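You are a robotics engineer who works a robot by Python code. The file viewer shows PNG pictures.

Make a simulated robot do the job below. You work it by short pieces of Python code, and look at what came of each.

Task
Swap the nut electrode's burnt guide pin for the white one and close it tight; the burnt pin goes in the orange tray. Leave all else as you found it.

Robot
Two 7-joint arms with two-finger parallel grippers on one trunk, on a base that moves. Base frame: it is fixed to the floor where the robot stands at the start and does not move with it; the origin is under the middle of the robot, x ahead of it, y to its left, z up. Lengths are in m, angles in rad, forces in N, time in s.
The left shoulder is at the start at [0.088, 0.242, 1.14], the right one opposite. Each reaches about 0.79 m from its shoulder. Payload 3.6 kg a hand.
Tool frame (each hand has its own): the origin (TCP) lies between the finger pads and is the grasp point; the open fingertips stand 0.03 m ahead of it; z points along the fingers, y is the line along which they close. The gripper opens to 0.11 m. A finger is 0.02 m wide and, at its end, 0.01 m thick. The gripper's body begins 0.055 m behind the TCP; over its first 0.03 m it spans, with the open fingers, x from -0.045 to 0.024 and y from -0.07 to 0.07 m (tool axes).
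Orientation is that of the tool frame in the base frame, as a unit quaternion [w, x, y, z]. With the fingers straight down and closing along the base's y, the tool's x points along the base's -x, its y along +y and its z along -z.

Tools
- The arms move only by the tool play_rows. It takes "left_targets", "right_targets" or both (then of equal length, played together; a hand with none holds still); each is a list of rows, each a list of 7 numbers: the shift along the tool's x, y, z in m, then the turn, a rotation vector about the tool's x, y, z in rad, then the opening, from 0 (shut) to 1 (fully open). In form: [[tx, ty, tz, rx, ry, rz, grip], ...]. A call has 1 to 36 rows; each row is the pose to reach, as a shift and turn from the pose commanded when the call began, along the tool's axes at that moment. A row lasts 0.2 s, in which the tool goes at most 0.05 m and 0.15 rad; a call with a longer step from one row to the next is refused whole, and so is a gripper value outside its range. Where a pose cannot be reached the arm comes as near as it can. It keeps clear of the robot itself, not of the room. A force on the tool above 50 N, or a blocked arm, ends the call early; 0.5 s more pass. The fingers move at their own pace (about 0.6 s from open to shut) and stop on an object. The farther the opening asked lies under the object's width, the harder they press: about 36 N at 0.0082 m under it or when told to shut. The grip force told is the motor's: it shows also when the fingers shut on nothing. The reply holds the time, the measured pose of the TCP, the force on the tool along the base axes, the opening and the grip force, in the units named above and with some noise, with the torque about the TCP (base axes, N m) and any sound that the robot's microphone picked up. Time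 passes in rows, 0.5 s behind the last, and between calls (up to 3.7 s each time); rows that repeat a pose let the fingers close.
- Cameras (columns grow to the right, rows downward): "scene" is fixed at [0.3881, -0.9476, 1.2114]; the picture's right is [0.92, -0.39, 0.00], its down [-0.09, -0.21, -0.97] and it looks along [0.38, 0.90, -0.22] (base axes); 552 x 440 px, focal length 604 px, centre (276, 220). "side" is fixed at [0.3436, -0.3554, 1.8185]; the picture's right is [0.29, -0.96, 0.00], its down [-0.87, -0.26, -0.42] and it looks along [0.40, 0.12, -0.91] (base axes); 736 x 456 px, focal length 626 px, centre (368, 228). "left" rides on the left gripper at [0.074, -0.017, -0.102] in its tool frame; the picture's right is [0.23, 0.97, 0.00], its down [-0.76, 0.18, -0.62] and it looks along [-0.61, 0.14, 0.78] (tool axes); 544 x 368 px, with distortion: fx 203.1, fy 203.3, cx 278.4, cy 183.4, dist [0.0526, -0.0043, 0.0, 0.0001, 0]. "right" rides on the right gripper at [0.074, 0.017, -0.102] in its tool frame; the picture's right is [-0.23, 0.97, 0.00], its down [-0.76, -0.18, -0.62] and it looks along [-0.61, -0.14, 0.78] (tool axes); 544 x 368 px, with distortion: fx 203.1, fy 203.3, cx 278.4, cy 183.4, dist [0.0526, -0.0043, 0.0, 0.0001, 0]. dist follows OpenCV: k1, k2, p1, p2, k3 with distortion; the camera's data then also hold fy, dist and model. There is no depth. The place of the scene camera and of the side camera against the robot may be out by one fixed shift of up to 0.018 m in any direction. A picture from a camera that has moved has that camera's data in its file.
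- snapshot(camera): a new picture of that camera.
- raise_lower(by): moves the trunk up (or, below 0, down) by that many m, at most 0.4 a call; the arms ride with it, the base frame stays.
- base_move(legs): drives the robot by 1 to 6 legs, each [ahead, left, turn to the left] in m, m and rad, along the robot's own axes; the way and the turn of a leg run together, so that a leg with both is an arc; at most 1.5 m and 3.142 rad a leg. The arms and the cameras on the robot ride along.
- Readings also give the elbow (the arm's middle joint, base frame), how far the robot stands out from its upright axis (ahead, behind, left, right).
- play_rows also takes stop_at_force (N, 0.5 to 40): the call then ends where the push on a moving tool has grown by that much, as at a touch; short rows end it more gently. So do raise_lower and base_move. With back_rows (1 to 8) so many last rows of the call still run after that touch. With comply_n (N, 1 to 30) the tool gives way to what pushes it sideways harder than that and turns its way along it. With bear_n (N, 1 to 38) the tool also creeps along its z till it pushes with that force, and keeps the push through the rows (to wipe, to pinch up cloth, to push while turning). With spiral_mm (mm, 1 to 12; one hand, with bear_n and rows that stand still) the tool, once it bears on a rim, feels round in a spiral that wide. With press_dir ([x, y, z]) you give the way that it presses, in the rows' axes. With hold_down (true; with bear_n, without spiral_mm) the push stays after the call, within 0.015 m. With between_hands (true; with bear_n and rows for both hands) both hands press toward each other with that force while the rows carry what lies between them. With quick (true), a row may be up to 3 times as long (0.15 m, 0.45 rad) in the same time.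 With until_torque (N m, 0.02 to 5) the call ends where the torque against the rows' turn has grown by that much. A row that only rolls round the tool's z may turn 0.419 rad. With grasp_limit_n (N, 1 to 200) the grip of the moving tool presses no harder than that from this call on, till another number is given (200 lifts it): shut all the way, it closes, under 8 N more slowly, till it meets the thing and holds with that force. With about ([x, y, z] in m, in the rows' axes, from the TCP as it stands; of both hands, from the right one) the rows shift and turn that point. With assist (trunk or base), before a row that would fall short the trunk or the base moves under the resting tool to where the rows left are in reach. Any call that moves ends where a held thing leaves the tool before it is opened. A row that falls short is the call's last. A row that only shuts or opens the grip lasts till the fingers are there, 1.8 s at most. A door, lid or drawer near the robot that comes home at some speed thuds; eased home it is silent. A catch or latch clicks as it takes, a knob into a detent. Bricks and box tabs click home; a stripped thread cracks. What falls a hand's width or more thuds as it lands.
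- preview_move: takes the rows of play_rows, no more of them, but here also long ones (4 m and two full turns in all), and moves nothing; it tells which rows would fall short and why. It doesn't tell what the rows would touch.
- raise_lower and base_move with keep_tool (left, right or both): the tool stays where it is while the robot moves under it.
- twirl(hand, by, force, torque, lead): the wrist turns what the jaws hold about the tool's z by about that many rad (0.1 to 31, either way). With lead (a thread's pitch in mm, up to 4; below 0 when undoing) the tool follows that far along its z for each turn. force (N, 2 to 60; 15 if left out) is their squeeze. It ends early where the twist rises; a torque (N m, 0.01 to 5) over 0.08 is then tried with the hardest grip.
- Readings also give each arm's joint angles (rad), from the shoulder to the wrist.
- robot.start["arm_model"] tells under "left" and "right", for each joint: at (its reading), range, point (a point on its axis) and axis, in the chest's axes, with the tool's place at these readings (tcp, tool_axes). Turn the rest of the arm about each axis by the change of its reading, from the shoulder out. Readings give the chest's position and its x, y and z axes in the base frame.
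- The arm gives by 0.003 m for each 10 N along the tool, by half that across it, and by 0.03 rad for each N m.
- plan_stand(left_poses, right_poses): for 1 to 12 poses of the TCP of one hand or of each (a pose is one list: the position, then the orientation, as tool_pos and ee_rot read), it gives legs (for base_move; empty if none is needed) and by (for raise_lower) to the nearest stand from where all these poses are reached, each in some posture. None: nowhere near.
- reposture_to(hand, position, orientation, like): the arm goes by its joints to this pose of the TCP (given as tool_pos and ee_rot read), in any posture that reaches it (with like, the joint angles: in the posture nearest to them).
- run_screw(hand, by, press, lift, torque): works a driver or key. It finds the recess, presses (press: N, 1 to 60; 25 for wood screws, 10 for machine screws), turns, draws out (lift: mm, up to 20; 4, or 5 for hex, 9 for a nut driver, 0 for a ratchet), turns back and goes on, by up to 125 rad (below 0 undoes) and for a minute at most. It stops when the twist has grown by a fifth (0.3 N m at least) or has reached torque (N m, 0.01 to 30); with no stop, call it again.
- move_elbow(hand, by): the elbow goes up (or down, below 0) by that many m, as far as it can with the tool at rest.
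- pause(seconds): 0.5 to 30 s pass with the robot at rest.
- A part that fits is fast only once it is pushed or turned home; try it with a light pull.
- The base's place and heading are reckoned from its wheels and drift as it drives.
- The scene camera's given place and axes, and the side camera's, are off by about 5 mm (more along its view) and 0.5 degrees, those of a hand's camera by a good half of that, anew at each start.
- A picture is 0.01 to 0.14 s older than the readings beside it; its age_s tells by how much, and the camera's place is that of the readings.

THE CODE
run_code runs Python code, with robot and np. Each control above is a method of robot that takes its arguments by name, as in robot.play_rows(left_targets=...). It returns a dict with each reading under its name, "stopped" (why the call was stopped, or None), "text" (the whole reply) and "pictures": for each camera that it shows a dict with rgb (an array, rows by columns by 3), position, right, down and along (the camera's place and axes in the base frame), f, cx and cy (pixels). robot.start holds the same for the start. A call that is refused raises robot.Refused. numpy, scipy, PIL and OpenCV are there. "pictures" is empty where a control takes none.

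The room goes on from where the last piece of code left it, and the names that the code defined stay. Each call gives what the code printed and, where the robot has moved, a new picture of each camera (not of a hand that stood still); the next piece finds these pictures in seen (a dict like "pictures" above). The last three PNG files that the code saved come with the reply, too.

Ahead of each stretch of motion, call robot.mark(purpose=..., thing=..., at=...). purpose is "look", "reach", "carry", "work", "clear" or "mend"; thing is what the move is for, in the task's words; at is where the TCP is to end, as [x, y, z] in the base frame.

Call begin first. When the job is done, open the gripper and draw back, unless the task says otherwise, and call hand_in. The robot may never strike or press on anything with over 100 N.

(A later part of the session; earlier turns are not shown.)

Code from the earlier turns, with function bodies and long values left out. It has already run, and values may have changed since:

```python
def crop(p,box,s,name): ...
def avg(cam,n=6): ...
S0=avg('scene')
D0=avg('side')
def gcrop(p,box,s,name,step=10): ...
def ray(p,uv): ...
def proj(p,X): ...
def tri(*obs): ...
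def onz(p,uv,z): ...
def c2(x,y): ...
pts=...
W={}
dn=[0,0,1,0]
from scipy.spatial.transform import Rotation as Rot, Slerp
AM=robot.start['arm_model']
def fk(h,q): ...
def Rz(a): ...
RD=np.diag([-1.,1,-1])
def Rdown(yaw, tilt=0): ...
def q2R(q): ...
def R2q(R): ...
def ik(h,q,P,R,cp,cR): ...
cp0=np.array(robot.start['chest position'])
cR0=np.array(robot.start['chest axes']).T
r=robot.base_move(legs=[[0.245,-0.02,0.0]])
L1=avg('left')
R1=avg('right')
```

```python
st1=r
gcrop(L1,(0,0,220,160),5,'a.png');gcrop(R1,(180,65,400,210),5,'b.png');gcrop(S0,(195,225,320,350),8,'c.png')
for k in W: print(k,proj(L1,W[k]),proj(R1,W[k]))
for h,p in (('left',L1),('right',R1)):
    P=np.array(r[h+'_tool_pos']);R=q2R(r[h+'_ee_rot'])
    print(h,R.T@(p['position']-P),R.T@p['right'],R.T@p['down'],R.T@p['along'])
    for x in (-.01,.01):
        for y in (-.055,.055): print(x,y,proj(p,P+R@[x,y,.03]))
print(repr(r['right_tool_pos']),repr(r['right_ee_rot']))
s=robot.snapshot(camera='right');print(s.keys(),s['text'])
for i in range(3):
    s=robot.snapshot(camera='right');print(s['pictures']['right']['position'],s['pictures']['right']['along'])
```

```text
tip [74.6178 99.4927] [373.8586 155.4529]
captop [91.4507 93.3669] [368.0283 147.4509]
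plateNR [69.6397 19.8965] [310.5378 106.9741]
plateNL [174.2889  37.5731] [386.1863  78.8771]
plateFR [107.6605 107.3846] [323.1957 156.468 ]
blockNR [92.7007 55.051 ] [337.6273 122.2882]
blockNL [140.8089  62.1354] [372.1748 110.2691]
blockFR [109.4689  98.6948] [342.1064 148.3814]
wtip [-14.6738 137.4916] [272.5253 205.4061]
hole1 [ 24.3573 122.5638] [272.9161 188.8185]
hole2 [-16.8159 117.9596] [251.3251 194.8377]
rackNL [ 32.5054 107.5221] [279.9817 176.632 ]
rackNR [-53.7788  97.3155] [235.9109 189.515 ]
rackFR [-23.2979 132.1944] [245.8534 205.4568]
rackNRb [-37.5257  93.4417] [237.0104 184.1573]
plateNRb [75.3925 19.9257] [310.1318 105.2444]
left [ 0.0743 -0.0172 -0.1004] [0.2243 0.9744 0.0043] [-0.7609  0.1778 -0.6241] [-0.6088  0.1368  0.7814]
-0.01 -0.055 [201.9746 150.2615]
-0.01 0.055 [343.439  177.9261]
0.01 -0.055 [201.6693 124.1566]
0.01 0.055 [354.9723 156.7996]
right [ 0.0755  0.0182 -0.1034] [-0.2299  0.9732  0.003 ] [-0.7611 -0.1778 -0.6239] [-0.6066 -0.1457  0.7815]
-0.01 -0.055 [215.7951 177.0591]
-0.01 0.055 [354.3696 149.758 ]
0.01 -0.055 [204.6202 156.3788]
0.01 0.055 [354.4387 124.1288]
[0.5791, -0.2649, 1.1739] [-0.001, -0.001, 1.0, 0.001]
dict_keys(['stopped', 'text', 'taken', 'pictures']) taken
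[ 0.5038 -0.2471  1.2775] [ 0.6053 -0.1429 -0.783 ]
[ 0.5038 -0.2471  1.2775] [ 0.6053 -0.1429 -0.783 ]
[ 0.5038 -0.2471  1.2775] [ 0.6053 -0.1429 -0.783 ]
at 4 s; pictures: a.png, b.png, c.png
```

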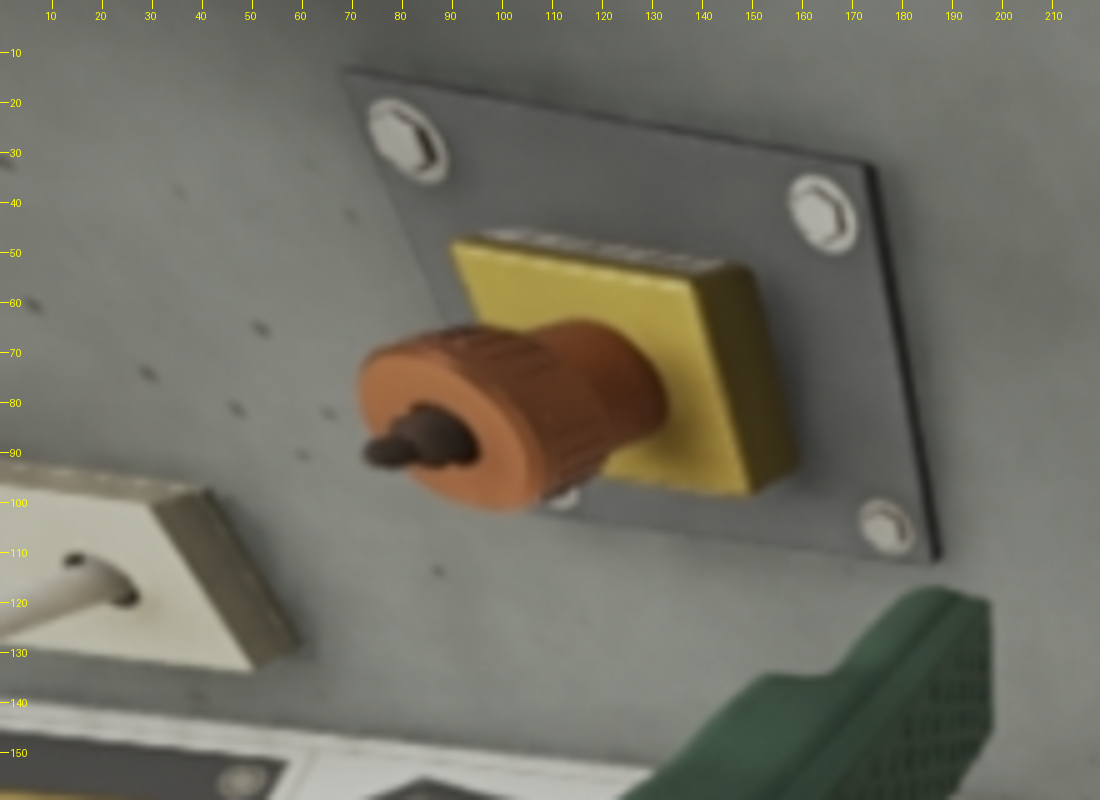

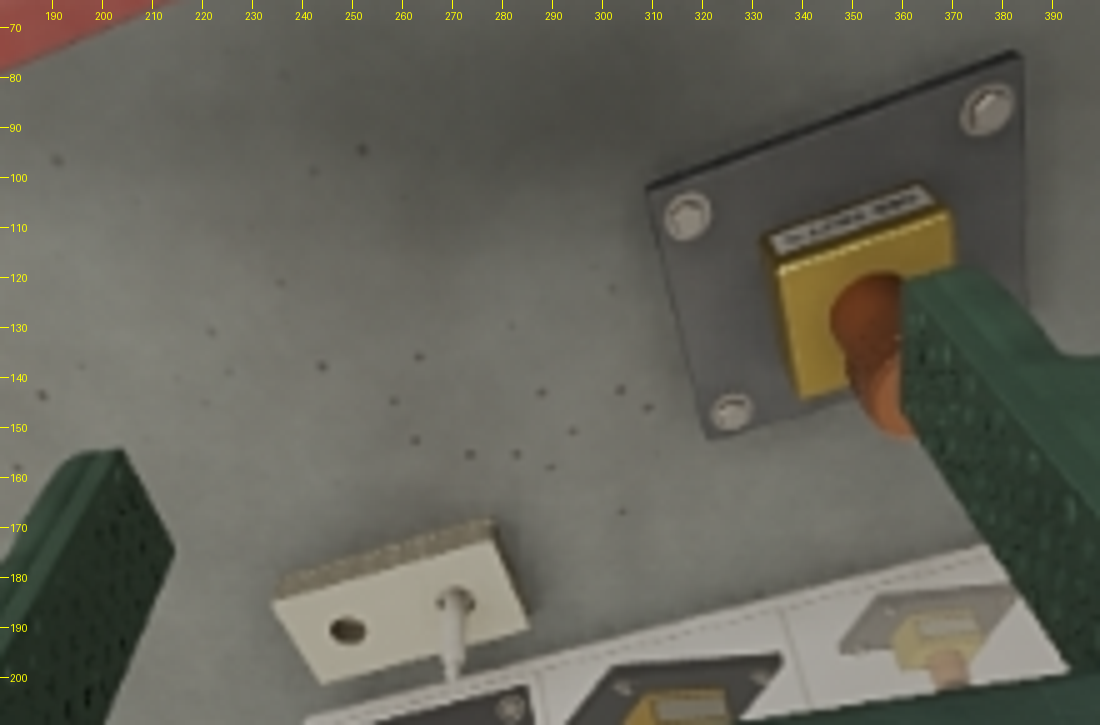

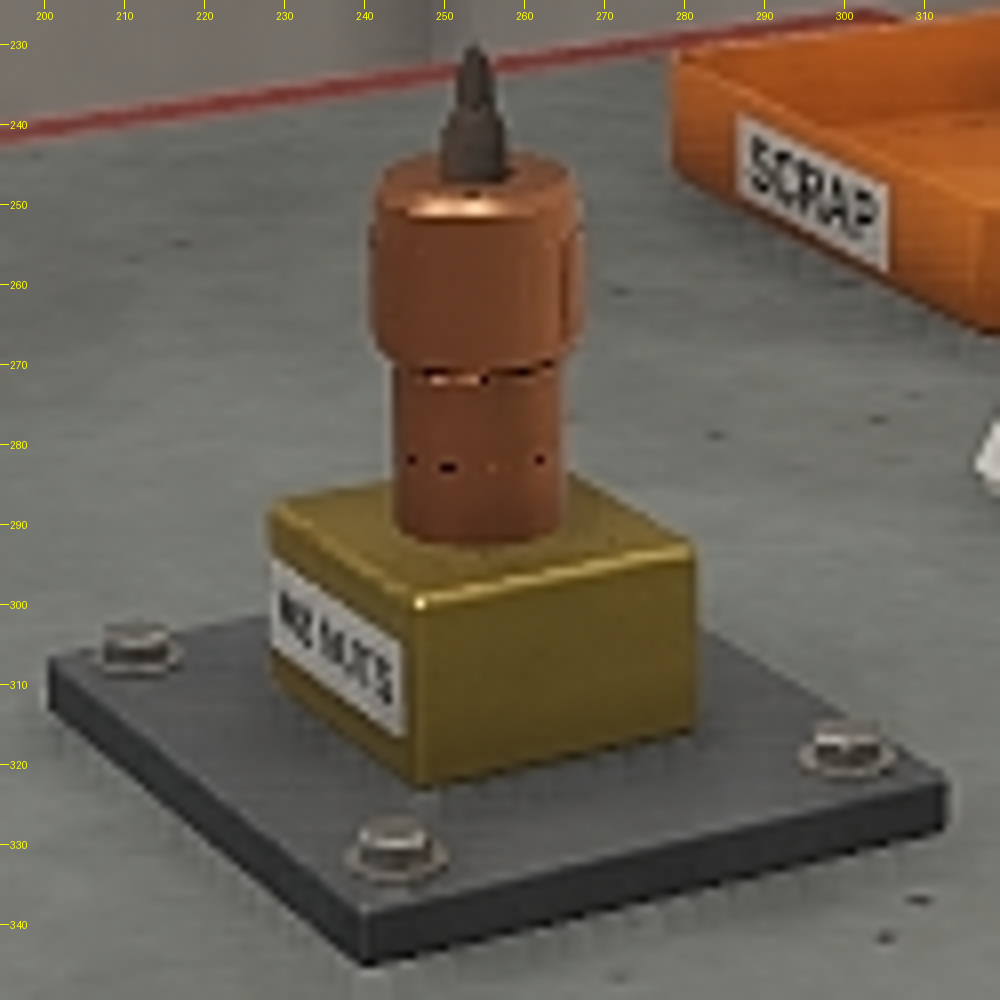

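```python
from scipy.optimize import least_squares
from scipy import ndimage as ndi
def cc(box,s):return lambda x,y:(box[0]+x/s-.5,box[1]+y/s-.5)
l=cc((0,0),5);rr=cc((180,65),5);sc=cc((195,225),8);dd=cc((250,190),8)
V={'S0':('scene',S0),'D0':('side',D0),'L1':('left',L1),'R1':('right',R1)}
OBS={k:{'S0':a,'D0':b} for k,(a,b) in pts.items()}
def add(v,d):
    for k,uv in d.items(): OBS.setdefault(k,{})[v]=uv
add('S0',{'plateNR':sc(367,915),'plateNL':sc(47,661),'plateFR':sc(950,783),'blockNL':sc(267,508),'blockFR':sc(696,545),'blockNR':sc(422,603),'tip':sc(474,42),'captop':sc(476,177),'wNL':sc(136,657),'wNR':sc(395,859),'wFR':sc(848,756)})
add('D0',{'plateFL':dd(203,137),'wNL':dd(140,597),'wNR':dd(682,689),'wFR':dd(771,281),'wFL':dd(248,195)})
add('L1',{'tip':l(365,454),'captop':l(443,432),'plateNR':l(338,68),'plateNL':l(863,165),'plateFL':l(933,563),'blockNR':l(451,241),'blockNL':l(693,279),'hole1':l(101,580),'rackNL':l(150,502),'rackFL':l(255,673),'wNR':l(410,141),'wNL':l(824,214),'wFL':l(887,527)})
add('R1',{'plateNR':rr(645,192),'plateNL':rr(1023,57),'plateFR':rr(707,440),'blockNR':rr(777,270),'blockNL':rr(951,208),'blockFR':rr(799,401),'hole1':rr(455,601),'hole2':rr(348,630),'rackNL':rr(493,538),'rackNR':rr(271,602),'rackFR':rr(321,686),'rackFL':rr(529,628),'wtip':rr(453,684),'wNR':rr(687,215),'wNL':rr(987,109),'wFR':rr(731,411)})
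# features that ride with the tool
la=cc((0,0),2)
TOBS={'left':{(1,-1):l(991,602),(-1,-1):l(993,735),(-1,1):la(691,352),(1,1):la(713,311)},
      'right':{(1,-1):rr(123,449),(-1,-1):rr(176,551),(1,1):rr(901,279),(-1,1):rr(901,410)}}
TC={}
for h,p in (('left',L1),('right',R1)):
    P=np.array(st1[h+'_tool_pos']);R=q2R(st1[h+'_ee_rot']);q=dict(p)
    q['position']=R.T@(p['position']-P)
    for a in('right','down','along'):q[a]=R.T@p[a]
    TC[h]=q
CN=['scene','side','left','right'];COR={c:np.zeros(6) for c in CN}
def cor(p,c):
    A=np.array([p['right'],p['down'],p['along']]).T;q=dict(p)
    q['position']=p['position']+A@c[:3];B=A@Rot.from_rotvec(c[3:]).as_matrix()
    q['right'],q['down'],q['along']=B.T;return q
def BA(show=True):
    global FG
    ks=[k for k in OBS if len(OBS[k])>1]
    x0=np.r_[np.concatenate([COR[c] for c in CN]),[.01,.055,.03],np.concatenate([tri(*[(cor(V[v][1],COR[V[v][0]]),uv) for v,uv in OBS[k].items()])[0] for k in ks])]
    def f(x,pr=False):
        C={c:x[6*i:6*i+6] for i,c in enumerate(CN)};fg=x[24:27];X=x[27:].reshape(-1,3);res=[]
        for c in CN: res+=list(C[c]/([.012]*3+[.008]*3 if c in('scene','side') else [.002,.002,.003]+[.004]*3))
        res+=list((fg-[.01,.055,.03])/[.001,.001,.002])
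        for v,(c,p) in V.items():
            idx=[i for i,k in enumerate(ks) if v in OBS[k]]
            if not idx: continue
            e=proj(cor(p,C[c]),X[idx])-np.array([OBS[ks[i]][v] for i in idx]);res+=list(e.ravel()/.4)
            if pr:print(v,len(idx),'rms',e.std().round(2),[(ks[i],ee.round(1)) for i,ee in zip(idx,e) if np.abs(ee).max()>.9])
        for h in TOBS:
            for (a,b),uv in TOBS[h].items():
                e=proj(cor(TC[h],C[h]),fg*[a,b,1])-uv;res+=list(e/.5)
                if pr:print(h,a,b,e.round(1),end='; ')
        return np.array(res)
    s=least_squares(f,x0,x_scale=.001,loss='soft_l1');x=s.x
    for i,c in enumerate(CN):COR[c]=x[6*i:6*i+6]
    FG=x[24:27]
    for k,X in zip(ks,x[27:].reshape(-1,3)):W[k]=X
    if show:
        f(x,True);print();print(COR,FG)
        for k in ks:
            if not k.startswith('sp'):print(k,W[k])
BA()
```

```text
S0 19 rms 0.16 []
D0 21 rms 0.14 []
L1 13 rms 0.19 []
R1 16 rms 0.19 []
left 1 -1 [-0.1  0.3]; left -1 -1 [ 0.1 -0.1]; left -1 1 [-0.3  0.1]; left 1 1 [ 0.2 -0.3]; right 1 -1 [-0.2 -0.2]; right -1 -1 [0.2 0. ]; right 1 1 [0.3 0.4]; right -1 1 [-0.3 -0.1]; 
{'scene': array([-0.0043,  0.0091,  0.0047,  0.0011,  0.0107,  0.0021]), 'side': array([ 0.0004,  0.0129,  0.0049, -0.0005,  0.0007,  0.003 ]), 'left': array([ 0.0005,  0.0021,  0.0015,  0.0014,  0.0017, -0.0015]), 'right': array([-0.0012,  0.0013,  0.0021, -0.0023, -0.0008, -0.0028])} [0.0098 0.0564 0.0301]
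tip [ 0.6943 -0.146   0.9918]
captop [ 0.6948 -0.1465  0.9669]
plateNR [ 0.6443 -0.2214  0.861 ]
plateNL [ 0.629  -0.0839  0.8608]
plateFR [ 0.7618 -0.2082  0.8607]
blockNR [ 0.6704 -0.1794  0.899 ]
blockNL [ 0.6629 -0.1183  0.8985]
blockFR [ 0.7269 -0.1737  0.9002]
wtip [ 0.8177 -0.3424  0.9341]
hole1 [ 0.8175 -0.3431  0.8751]
hole2 [ 0.8241 -0.4026  0.8749]
rackNL [ 0.7846 -0.3162  0.8744]
rackNR [ 0.7983 -0.4353  0.8744]
rackFR [ 0.8571 -0.429   0.875 ]
rackNRb [ 0.798  -0.4359  0.8528]
plateNRb [ 0.6438 -0.2212  0.8518]
wNL [ 0.6435 -0.0952  0.8635]
wNR [ 0.6558 -0.2064  0.8636]
wFR [ 0.7471 -0.1964  0.864 ]
plateFL [ 0.7456 -0.0708  0.8621]
wFL [ 0.7348 -0.0852  0.8643]
rackFL [ 0.8454 -0.3107  0.874 ]
at 4 s; pictures: none, as the robot has not moved
```

```python
ST=dict(st1)
def upd(r,show=None):
    for k,v in r.items():
        if k not in('pictures',):ST[k]=v
    if show:
        for h in ([show] if isinstance(show,str) else show):
            R=q2R(ST[h+'_ee_rot'])
            print(h,'t',ST['t'],'P',ST[h+'_tool_pos'],'yaw %.3f'%np.arctan2(-R[1,0],-R[0,0]),'z',R[:,2].round(3),'F',ST[h+'_contact_force'],'T',ST[h+'_torque'],'w',ST[h+'_width'],'g',ST[h+'_grasp_force'],'q',ST[h+'_joint angles'])
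        ex=[x for x in r['text'].split('\n') if not x.startswith(('left_','right_','t:','trunk tr','robot x','stands','chest'))]
        print('  stopped:',r['stopped'],ex)
    return r
def pose(h):return np.array(ST[h+'_tool_pos']),q2R(ST[h+'_ee_rot'])
GR={'left':1.,'right':1.}
def path(h,wps,R1=None,g=None,v=.035,w=.13,blend=.03,rspan=(0,1),gspan=(0,1),n=None):
    P0,R0=pose(h);R1=R0 if R1 is None else R1;g=GR[h] if g is None else g
    Q=[P0]+[np.array(x,float) for x in wps];D=[Q[0]]
    for i in range(1,len(Q)-1):
        a,b=Q[i-1]-Q[i],Q[i+1]-Q[i];la_,lb=np.linalg.norm(a),np.linalg.norm(b)
        A=Q[i]+a/la_*min(blend,la_/2);B=Q[i]+b/lb*min(blend,lb/2)
        D+=[(1-t)**2*A+2*t*(1-t)*Q[i]+t*t*B for t in np.linspace(0,1,9)]
    D=np.array(D+[Q[-1]]);s=np.r_[0,np.cumsum(np.linalg.norm(np.diff(D,axis=0),axis=1))]
    rv=Rot.from_matrix(R0.T@R1).as_rotvec()
    if n is None:n=int(min(36,max(2,np.ceil(1.25*max(s[-1]/v,np.linalg.norm(rv)/w/(rspan[1]-rspan[0]))))))
    t=np.linspace(0,1,201);u=np.cumsum(np.minimum(1,np.minimum(t,1-t)/.2));u=u/u[-1]
    rows=[]
    for k in range(1,n+1):
        f=np.interp(k/n,t,u);P=np.array([np.interp(f*s[-1],s,D[:,j]) for j in range(3)])
        fr=np.clip((f-rspan[0])/(rspan[1]-rspan[0]),0,1);fg=np.clip((f-gspan[0])/(gspan[1]-gspan[0]),0,1)
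        rows.append([float(x) for x in np.r_[R0.T@(P-P0),rv*fr,GR[h]+(g-GR[h])*fg]])
    return rows
def play(h,rows,**kw):
    r=robot.play_rows(**{h+'_targets':rows},**kw);GR[h]=rows[-1][6];return upd(r,h)
def prev(h,rows):print(robot.preview_move(**{h+'_targets':rows})['text'])
E=np.array([.695,-.146]);YR=-1.94
def at(xy,z):return np.array([xy[0],xy[1],z])
rows=path('right',[at(E,1.075),at(E,1.02)],Rdown(YR),g=.06/.11,w=.145)
prev('right',rows)
robot.mark(purpose='reach',thing="nut electrode's cap",at=[.695,-.146,.96])
play('right',rows)
R2=avg('right');S2=avg('scene');L2=avg('left');st2=dict(ST)
gcrop(R2,(170,20,410,220),5,'a.png');gcrop(S2,(195,170,320,300),8,'b.png')
```

```text
every row is in reach
right t 8.1 P [0.6952, -0.1479, 1.0209] yaw -1.939 z [ 0.001  0.003 -1.   ] F [-0.2, 0.0, -0.4] T [0.0, 0.01, -0.02] w 0.0591 g 0.0 q [1.714, 0.592, -1.271, 1.958, -2.361, 2.323, -0.689]
  stopped: None ["right joints allow a turn about the tool's z of: [4.014, -2.443]"]
at 8 s; pictures: scene, right, side, a.png, b.png
```

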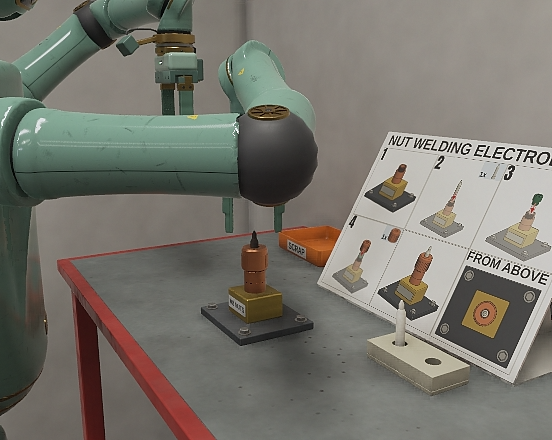

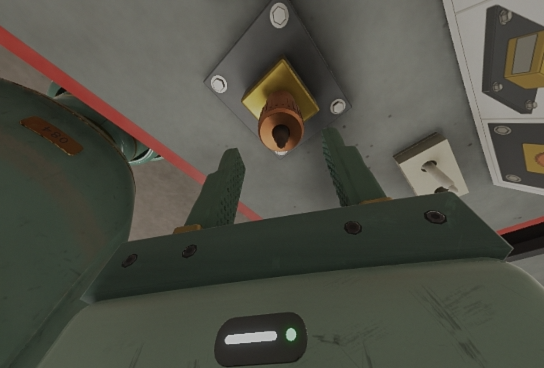

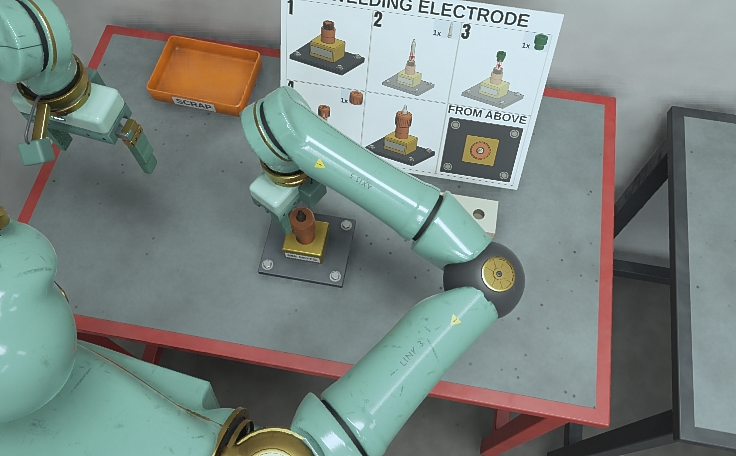

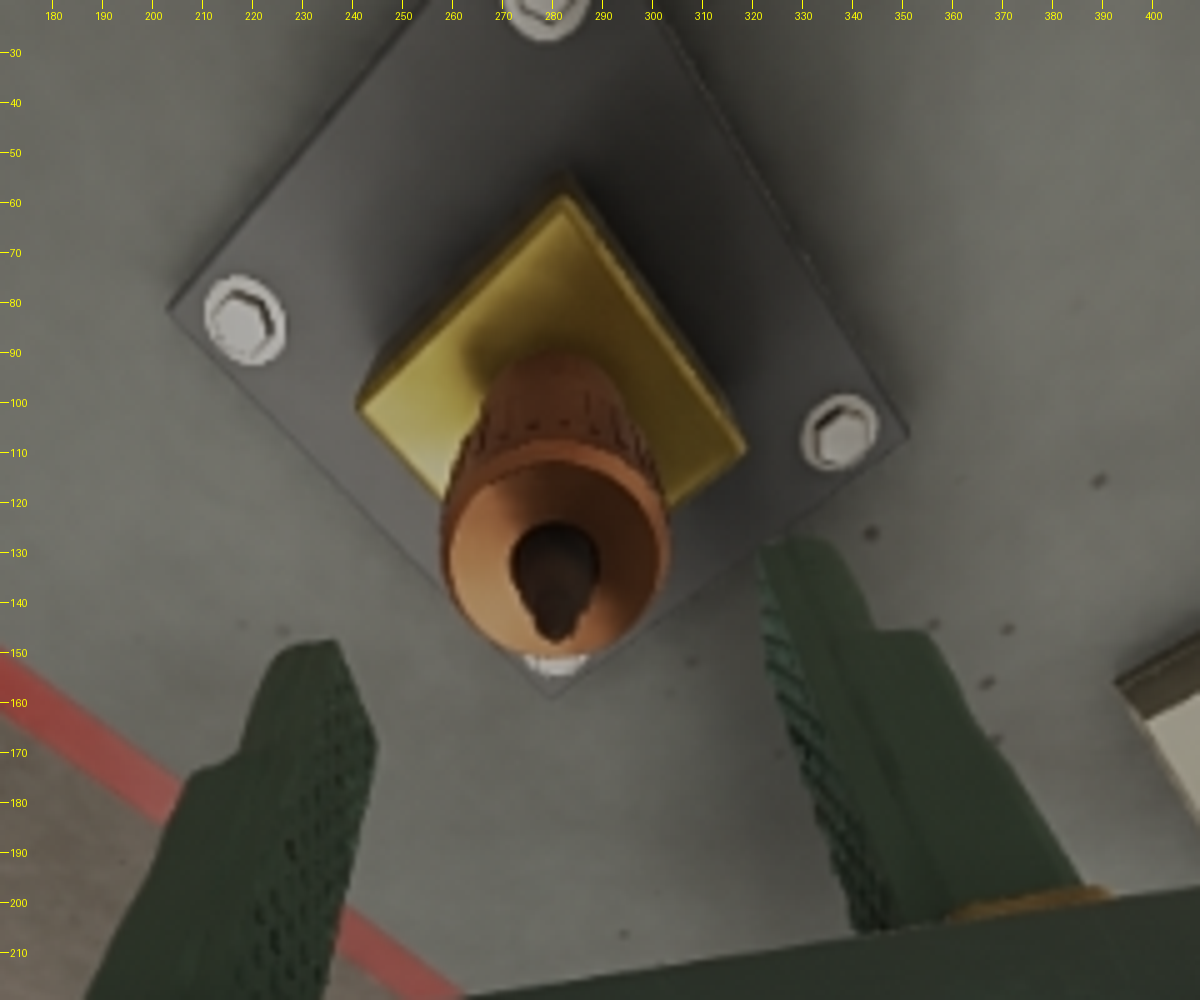

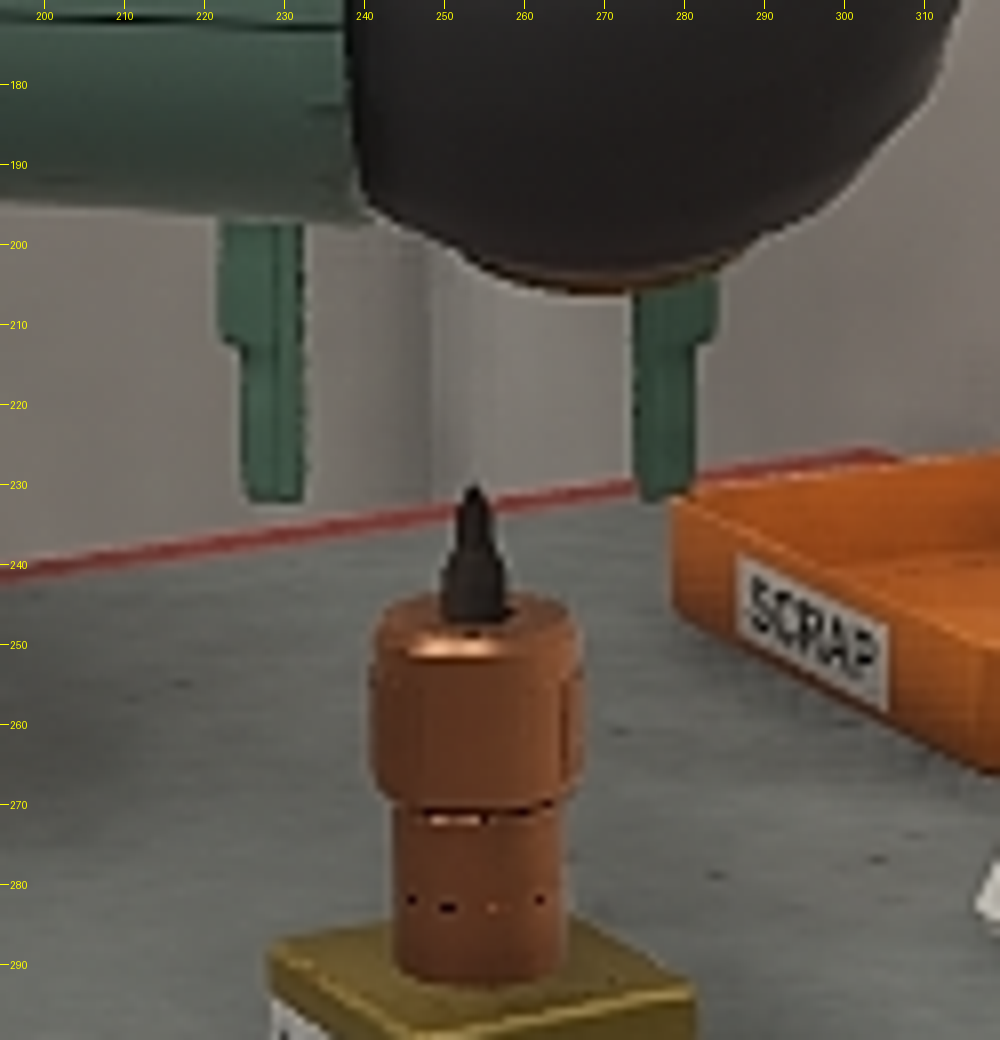

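```python
def C(p,c):return cor(p,COR[c])
for k in W:print(k,proj(C(R2,'right'),W[k]).round(1),end='; ')
P,R=pose('right')
for a in(-1,1):
    for b in(-1,1):
        X=P+R@[a*.01,b*(.0591/2+.001),.03];print(a,b,proj(C(S2,'scene'),X),proj(C(R2,'right'),X),proj(C(L2,'left'),X))
gcrop(R2,(260,0,480,200),5,'a.png');gcrop(L2,(0,0,220,160),5,'b.png')
print(R.T@(R2['position']-P),R.T@R2['along'])
```

```text
tip [281.8 150.1]; captop [282.3 135.1]; plateNR [281.  160.2]; plateNL [204.6  82.3]; plateFR [353.3 107.5]; blockNR [279.9 142. ]; blockNL [241.8 101.6]; blockFR [320.4 111.7]; wtip [459.7 194.8]; hole1 [430.1 167.4]; hole2 [442.4 191.7]; rackNL [400.  164.9]; rackNR [427.7 210.2]; rackFR [470.3 193.6]; rackNRb [420.4 201.6]; plateNRb [280.6 157.1]; wNL [220.2  84.3]; wNR [281.9 150. ]; wFR [339.  107.4]; plateFL [282.1 -11. ]; wFL [281.   15.9]; rackFL [449.6 139.4]; -1 -1 [233.3583 232.6787] [248.6188 169.4008] [60.3498 59.0706]
-1 1 [275.8667 232.3055] [327.6534 154.0924] [ 59.7312 108.0132]
1 -1 [233.7522 229.341 ] [239.8174 147.0507] [84.1653 72.1627]
1 1 [275.3294 228.9849] [325.4461 128.8654] [ 80.5499 117.7604]
[ 0.0752  0.0147 -0.1016] [-0.6072 -0.1422  0.7818]
at 8 s; pictures: a.png, b.png
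```

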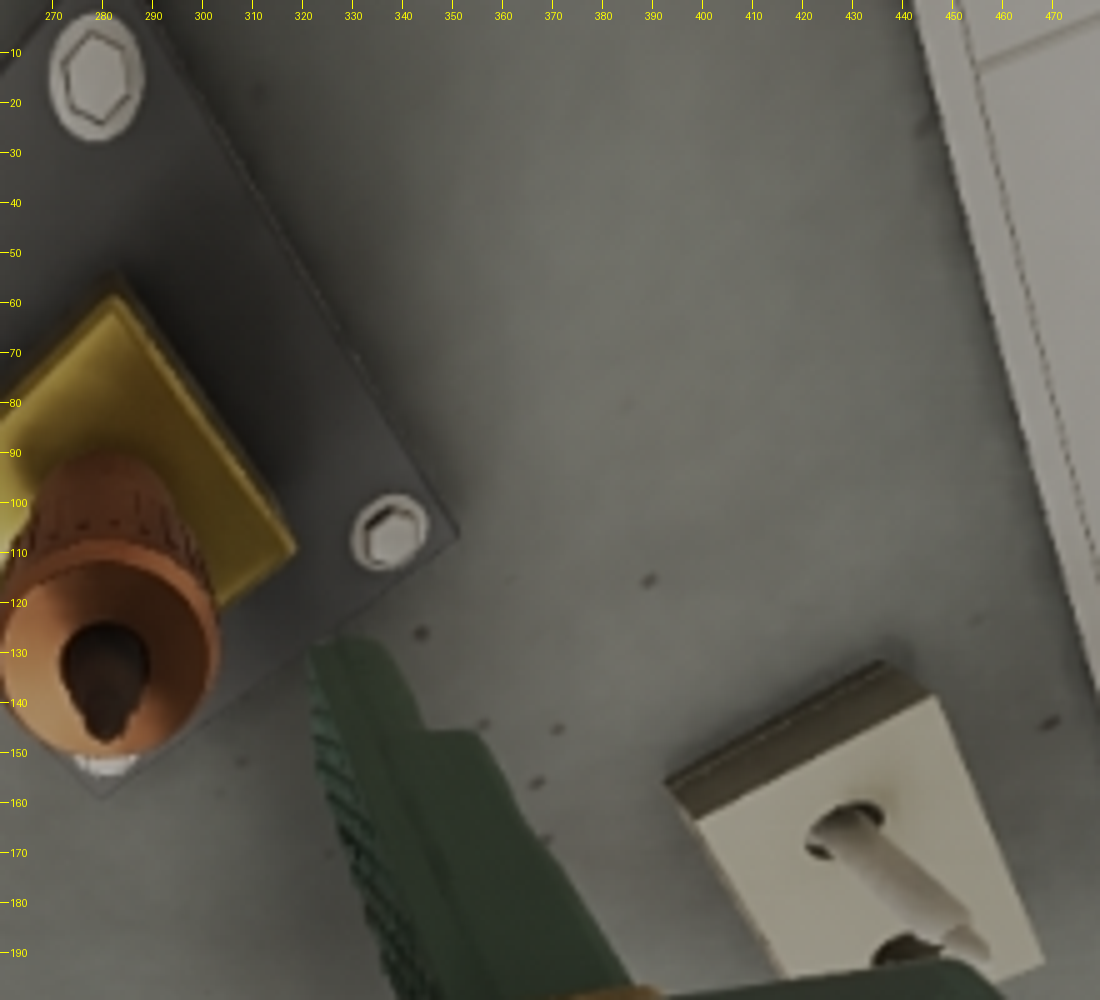

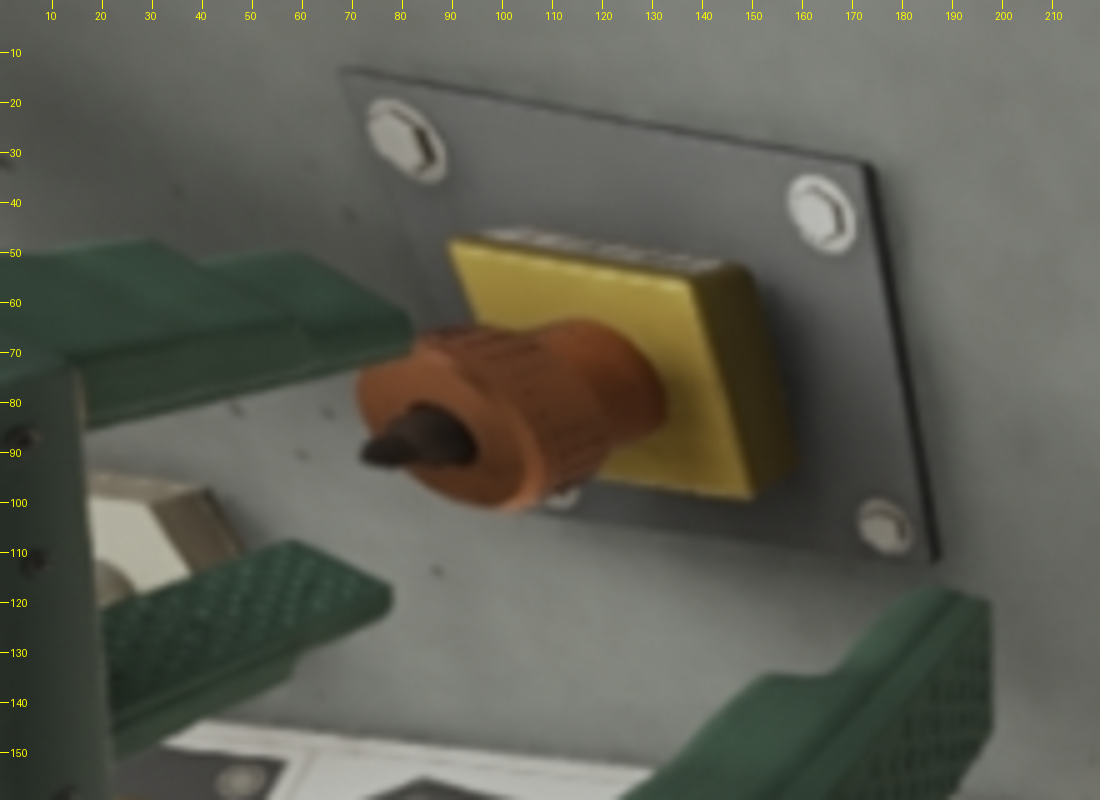

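```python
print(seen['right']['position'],R2['position'],seen['right']['along'],R2['along'])
print(st1['pictures']['right']['position'] if st1['pictures'] else None,R1['position'])
print('left',L1['position'],L2['position'],L1['along'],L2['along'],st1['left_tool_pos'],st2['left_tool_pos'])
for s in (robot.start,st1,st2): print(s['chest position'],s['robot x, y, heading'],s['left_elbow'],s['chest axes'])
for s in (robot.start,st1,st2):
  for h in('left','right'):
    cR=np.array(s['chest axes']).T;p,r_,_,_=fk(h,s[h+'_joint angles']);print(h,cR@p+s['chest position'],s[h+'_tool_pos'])
for h,p,s in (('right',robot.start['pictures']['right'],robot.start),('right',R1,st1),('right',R2,st2),('left',robot.start['pictures']['left'],robot.start),('left',L1,st1),('left',L2,st2)):
    print(h,p['position']-q2R(s[h+'_ee_rot'])@[.074,.017 if h=='right' else -.017,-.102],s[h+'_tool_pos'])
```

```text
[ 0.7359 -0.0833  1.1227] [ 0.7359 -0.0833  1.1227] [-0.3508 -0.5132 -0.7834] [-0.3508 -0.5132 -0.7834]
None [ 0.5038 -0.2471  1.2775]
left [0.5712 0.0661 1.2477] [0.5709 0.0663 1.2478] [ 0.607   0.1396 -0.7823] [ 0.6072  0.1395 -0.7822] [0.6453, 0.0836, 1.1472] [0.6449, 0.0838, 1.1473]
[0.0693, -0.0015, 1.1441] [-0.0003, 0.0014, 0.002] [0.306, 0.3789, 1.3186] [[0.9818, 0.0, -0.1899], [0.0, 1.0, 0.0001], [0.1899, -0.0001, 0.9818]]
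[0.3161, -0.0226, 1.1428] [0.2474, -0.0191, 0.0] [0.5525, 0.3603, 1.3166] [[0.9818, 0.0001, -0.1901], [-0.0001, 1.0, 0.0002], [0.1901, -0.0002, 0.9818]]
[0.3156, -0.0204, 1.1414] [0.2473, -0.0191, 0.0] [0.5515, 0.3584, 1.3141] [[0.9815, 0.0001, -0.1916], [-0.0001, 1.0, 0.0], [0.1916, 0.0, 0.9815]]
left [0.398  0.1041 1.1476] [0.3985, 0.1061, 1.1463]
right [ 0.3309 -0.2464  1.1762] [0.3311, -0.2448, 1.174]
left [0.6444 0.083  1.1463] [0.6453, 0.0836, 1.1472]
right [ 0.5776 -0.2672  1.1749] [0.5791, -0.2649, 1.1739]
left [0.6437 0.0855 1.1462] [0.6449, 0.0838, 1.1473]
right [ 0.6933 -0.1468  1.0209] [0.6952, -0.1479, 1.0209]
right [ 0.3313 -0.2426  1.1746] [0.3311, -0.2448, 1.174]
right [ 0.5776 -0.2637  1.1753] [0.5791, -0.2649, 1.1739]
right [ 0.6935 -0.1459  1.0205] [0.6952, -0.1479, 1.0209]
left [0.3977 0.1051 1.1466] [0.3985, 0.1061, 1.1463]
left [0.645  0.0835 1.1456] [0.6453, 0.0836, 1.1472]
left [0.6447 0.0837 1.1457] [0.6449, 0.0838, 1.1473]
at 8 s; pictures: none, as the robot has not moved
```

```python
NOM={'left':np.array([.074,-.017,-.102]),'right':np.array([.074,.017,-.102])}
for h in TC:TC[h]['position']=NOM[h]
for h,lst in (('right',[(robot.start['pictures']['right'],robot.start),(R1,st1),(R2,st2)]),('left',[(robot.start['pictures']['left'],robot.start),(L1,st1),(L2,st2)])):
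    Ms=[q2R(s[h+'_ee_rot']).T@np.array([p['right'],p['down'],p['along']]).T for p,s in lst]
    print(h,[Rot.from_matrix(M).as_rotvec() for M in Ms])
    M=Rot.from_matrix(Ms).mean().as_matrix();TC[h]['right'],TC[h]['down'],TC[h]['along']=M.T
a=cc((170,20),5);b=cc((260,0),5)
V['R2']=('right',R2)
add('R2',{'tip':a(556,641),'captop':a(554,558),'plateNR':a(551,698),'plateNL':a(166,312),'plateFR':a(909,437),'blockNL':a(354,407),'blockFR':a(749,450),'wNL':a(245,320),'wFR':a(840,432),'wFL':b(97,77),'wtip':b(989,959),'hole1':b(845,831),'rackNL':b(694,822),'rackFL':b(936,693),'rackFR':b(1046,962)})
BA()
def cpose(h,p=None):
    p=p or robot.snapshot(camera=h)['pictures'][h]
    A=np.array([p['right'],p['down'],p['along']]).T;M=np.array([TC[h]['right'],TC[h]['down'],TC[h]['along']]).T
    R=Rot.from_matrix(A@M.T).as_matrix();return p['position']-R@NOM[h],R
P,R=cpose('right');print(P,R)
for a_ in(-1,1):
    for b_ in(-1,1):
        X=P+R@[a_*.01,b_*(.0606/2),.03];print(a_,b_,proj(C(S2,'scene'),X),proj(C(R2,'right'),X),proj(C(L2,'left'),X))
print('obs',a(336,640),a(378,743),a(759,546))
```

```text
right [array([-0.4769, -0.6054,  1.7251]), array([-0.4756, -0.6063,  1.7249]), array([-0.478 , -0.6037,  1.7229])]
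left [array([-0.5654, -0.4499,  1.2888]), array([-0.565 , -0.4553,  1.2886]), array([-0.565 , -0.4556,  1.2885])]
S0 19 rms 0.2 []
D0 21 rms 0.15 []
L1 13 rms 0.3 []
R1 16 rms 0.24 []
R2 15 rms 0.27 [('captop', array([0.2, 1.2]))]
left 1 -1 [-0.1  0.3]; left -1 -1 [ 0.1 -0.1]; left -1 1 [-0.4  0.1]; left 1 1 [ 0.1 -0.4]; right 1 -1 [-0.4 -0.1]; right -1 -1 [0.1 0.1]; right 1 1 [0.3 0.2]; right -1 1 [-0.3 -0.3]; 
{'scene': array([-0.0016,  0.0147,  0.005 ,  0.0057,  0.0076,  0.0062]), 'side': array([-0.0012,  0.0105,  0.0062, -0.0034,  0.0009,  0.0043]), 'left': array([ 0.0001,  0.0014,  0.005 ,  0.0042,  0.0028, -0.0007]), 'right': array([-0.001 ,  0.0014,  0.0028,  0.001 ,  0.0014, -0.0008])} [0.0095 0.0551 0.0293]
tip [ 0.6948 -0.1446  0.99  ]
captop [ 0.695  -0.1444  0.9648]
plateNR [ 0.6444 -0.2198  0.8589]
plateNL [ 0.6287 -0.0825  0.86  ]
plateFR [ 0.7614 -0.2069  0.8589]
blockNR [ 0.6705 -0.1778  0.8972]
blockNL [ 0.6628 -0.117   0.8972]
blockFR [ 0.7276 -0.1718  0.8979]
wtip [ 0.8185 -0.3407  0.9302]
hole1 [ 0.8178 -0.3418  0.872 ]
hole2 [ 0.8245 -0.4014  0.8715]
rackNL [ 0.7847 -0.3149  0.8717]
rackNR [ 0.7986 -0.4342  0.8709]
rackFR [ 0.8576 -0.4279  0.8717]
rackNRb [ 0.7983 -0.4348  0.8493]
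plateNRb [ 0.6438 -0.2195  0.8497]
wNL [ 0.6433 -0.0937  0.8624]
wNR [ 0.6558 -0.2048  0.8616]
wFR [ 0.7473 -0.1947  0.8618]
plateFL [ 0.7451 -0.0696  0.8611]
wFL [ 0.7345 -0.0837  0.863 ]
rackFL [ 0.8448 -0.3091  0.8712]
[ 0.6937 -0.1461  1.0205] [[ 0.3582  0.9336  0.0015]
 [ 0.9336 -0.3582  0.0024]
 [ 0.0028  0.0005 -1.    ]]
-1 -1 [232.1576 231.9242] [245.2188 168.9106] [58.5366 57.4828]
-1 1 [274.2769 231.3336] [323.686  153.3963] [ 58.0964 107.139 ]
1 -1 [232.5826 228.67  ] [236.0321 146.3712] [82.8213 70.829 ]
1 1 [273.779  228.1006] [321.039 127.981] [ 79.3094 117.0541]
obs (236.7, 147.5) (245.1, 168.1) (321.3, 128.7)
at 8 s; pictures: none, as the robot has not moved
```

```python
def zat(p,xy,row):
    zs=np.linspace(.8,1.15,3501);v=proj(p,np.c_[np.full_like(zs,xy[0]),np.full_like(zs,xy[1]),zs])[:,1];return zs[np.argmin(abs(v-row))]
SC=C(S0,'scene');E=np.array([.6954,-.1445]);toS=np.array([-.36,-.933])
print('cap bottom',zat(SC,E+.0165*toS,270.7),'cap top',zat(SC,E+.017*toS,249.7),zat(SC,E-.017*toS,243.3))
pose=cpose
rows=path('right',[at(E,1.0),at(E,.967)],Rdown(YR),g=.052/.11,v=.015)
rows+= [rows[-1][:6]+[0.]]
play('right',rows);print(cpose('right'))
R3=avg('right');S3=avg('scene');L3=avg('left')
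gcrop(R3,(170,60,410,230),5,'a.png');gcrop(S3,(195,190,320,300),8,'b.png')
```

```text
cap bottom 0.9331 cap top 0.9649 0.9654
right t 10.4 P [0.696, -0.1447, 0.9677] yaw -1.945 z [-0.004 -0.005 -1.   ] F [0.9, -0.8, 1.6] T [0.08, -0.09, 0.0] w 0.037 g 36.3 q [1.604, 0.597, -1.316, 1.976, -2.419, 2.225, -0.632]
  stopped: None ["right joints allow a turn about the tool's z of: [3.84, -2.618]"]
(array([ 0.6953, -0.1459,  0.9677]), array([[ 0.3639,  0.9314, -0.0024],
       [ 0.9314, -0.3639, -0.0053],
       [-0.0059, -0.0003, -1.    ]]))
at 10 s; pictures: scene, right, side, a.png, b.png
```

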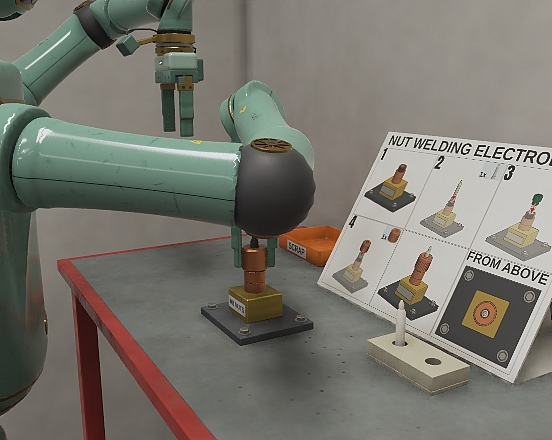

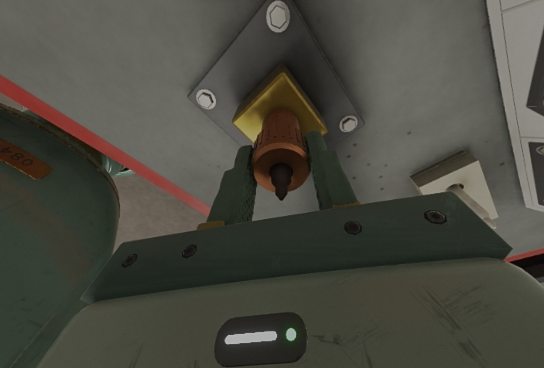

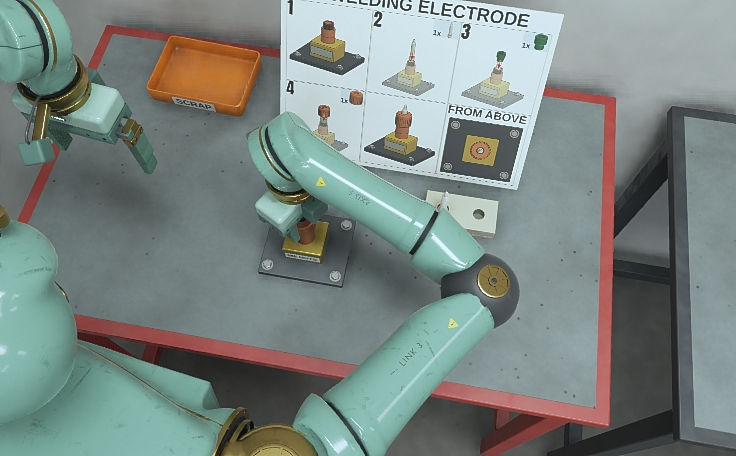

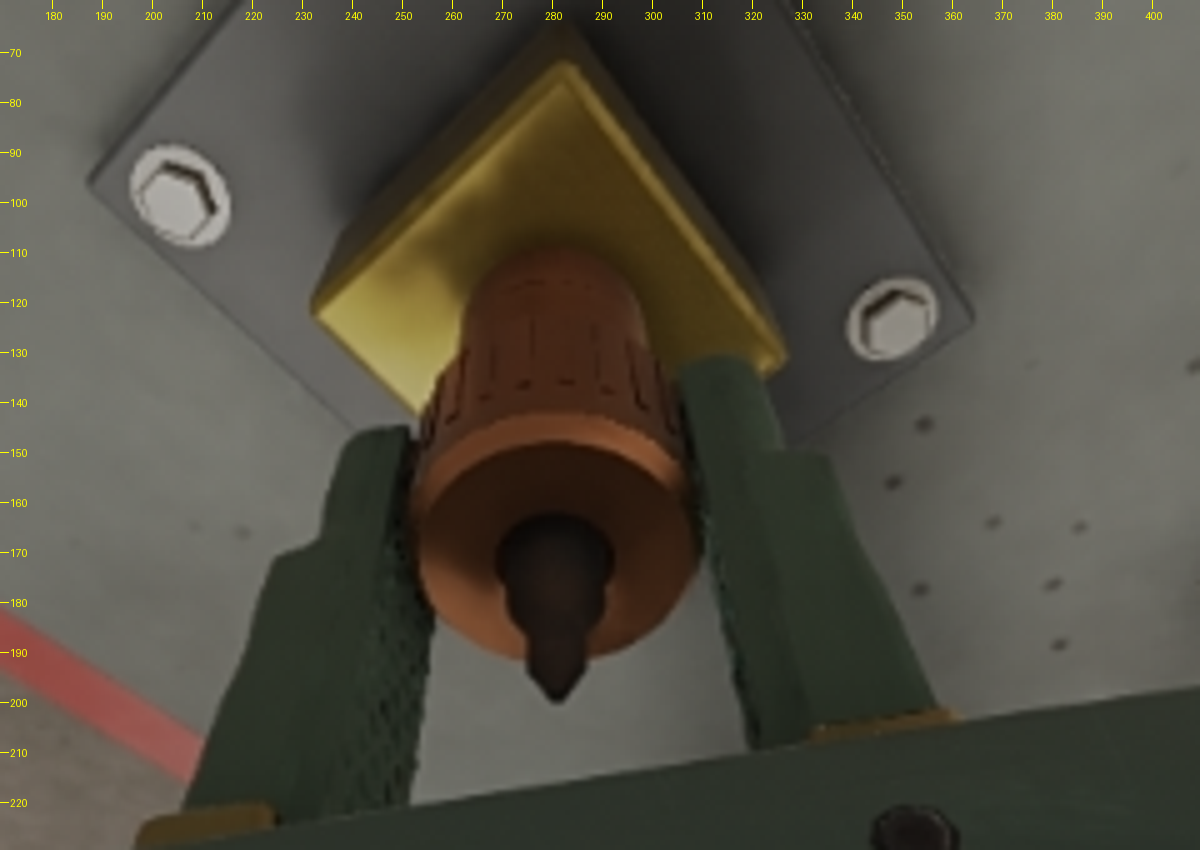

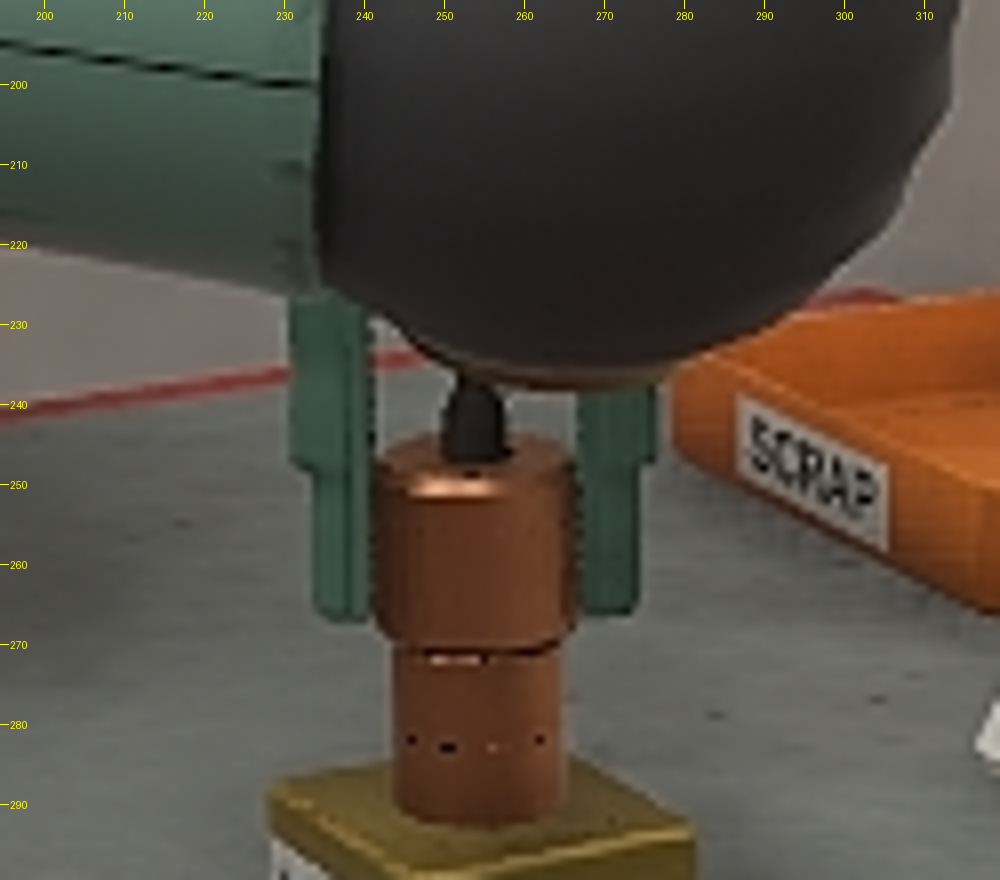

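```python
robot.mark(purpose='work',thing="nut electrode's cap (unscrew)",at=[.695,-.145,.972])
def roll(a,n,dz=0,g=0.):return [[0,0,dz*k/n,0,0,a*k/n,g] for k in range(1,n+1)]
play('right',roll(-.07,2))
play('right',roll(-.15,2))
print(cpose('right')[0])
R4=avg('right');gcrop(R4,(170,60,410,230),5,'a.png')
```

```text
right t 11.2 P [0.696, -0.1447, 0.9677] yaw -1.877 z [-0.004 -0.005 -1.   ] F [-1.5, -1.2, 1.8] T [0.05, -0.08, -0.14] w 0.037 g 35.7 q [1.614, 0.599, -1.328, 1.976, -2.405, 2.21, -0.691]
  stopped: None ["right joints allow a turn about the tool's z of: [4.014, -2.618]"]
right t 12.1 P [0.6961, -0.1447, 0.9677] yaw -1.727 z [-0.002 -0.004 -1.   ] F [-1.7, -0.4, 1.2] T [-0.03, -0.06, -0.03] w 0.037 g 36.2 q [1.609, 0.599, -1.333, 1.972, -2.405, 2.203, -0.841]
  stopped: None ["right joints allow a turn about the tool's z of: [4.189, -2.443]"]
[ 0.6965 -0.1451  0.9664]
at 12 s; pictures: scene, right, side, a.png
```

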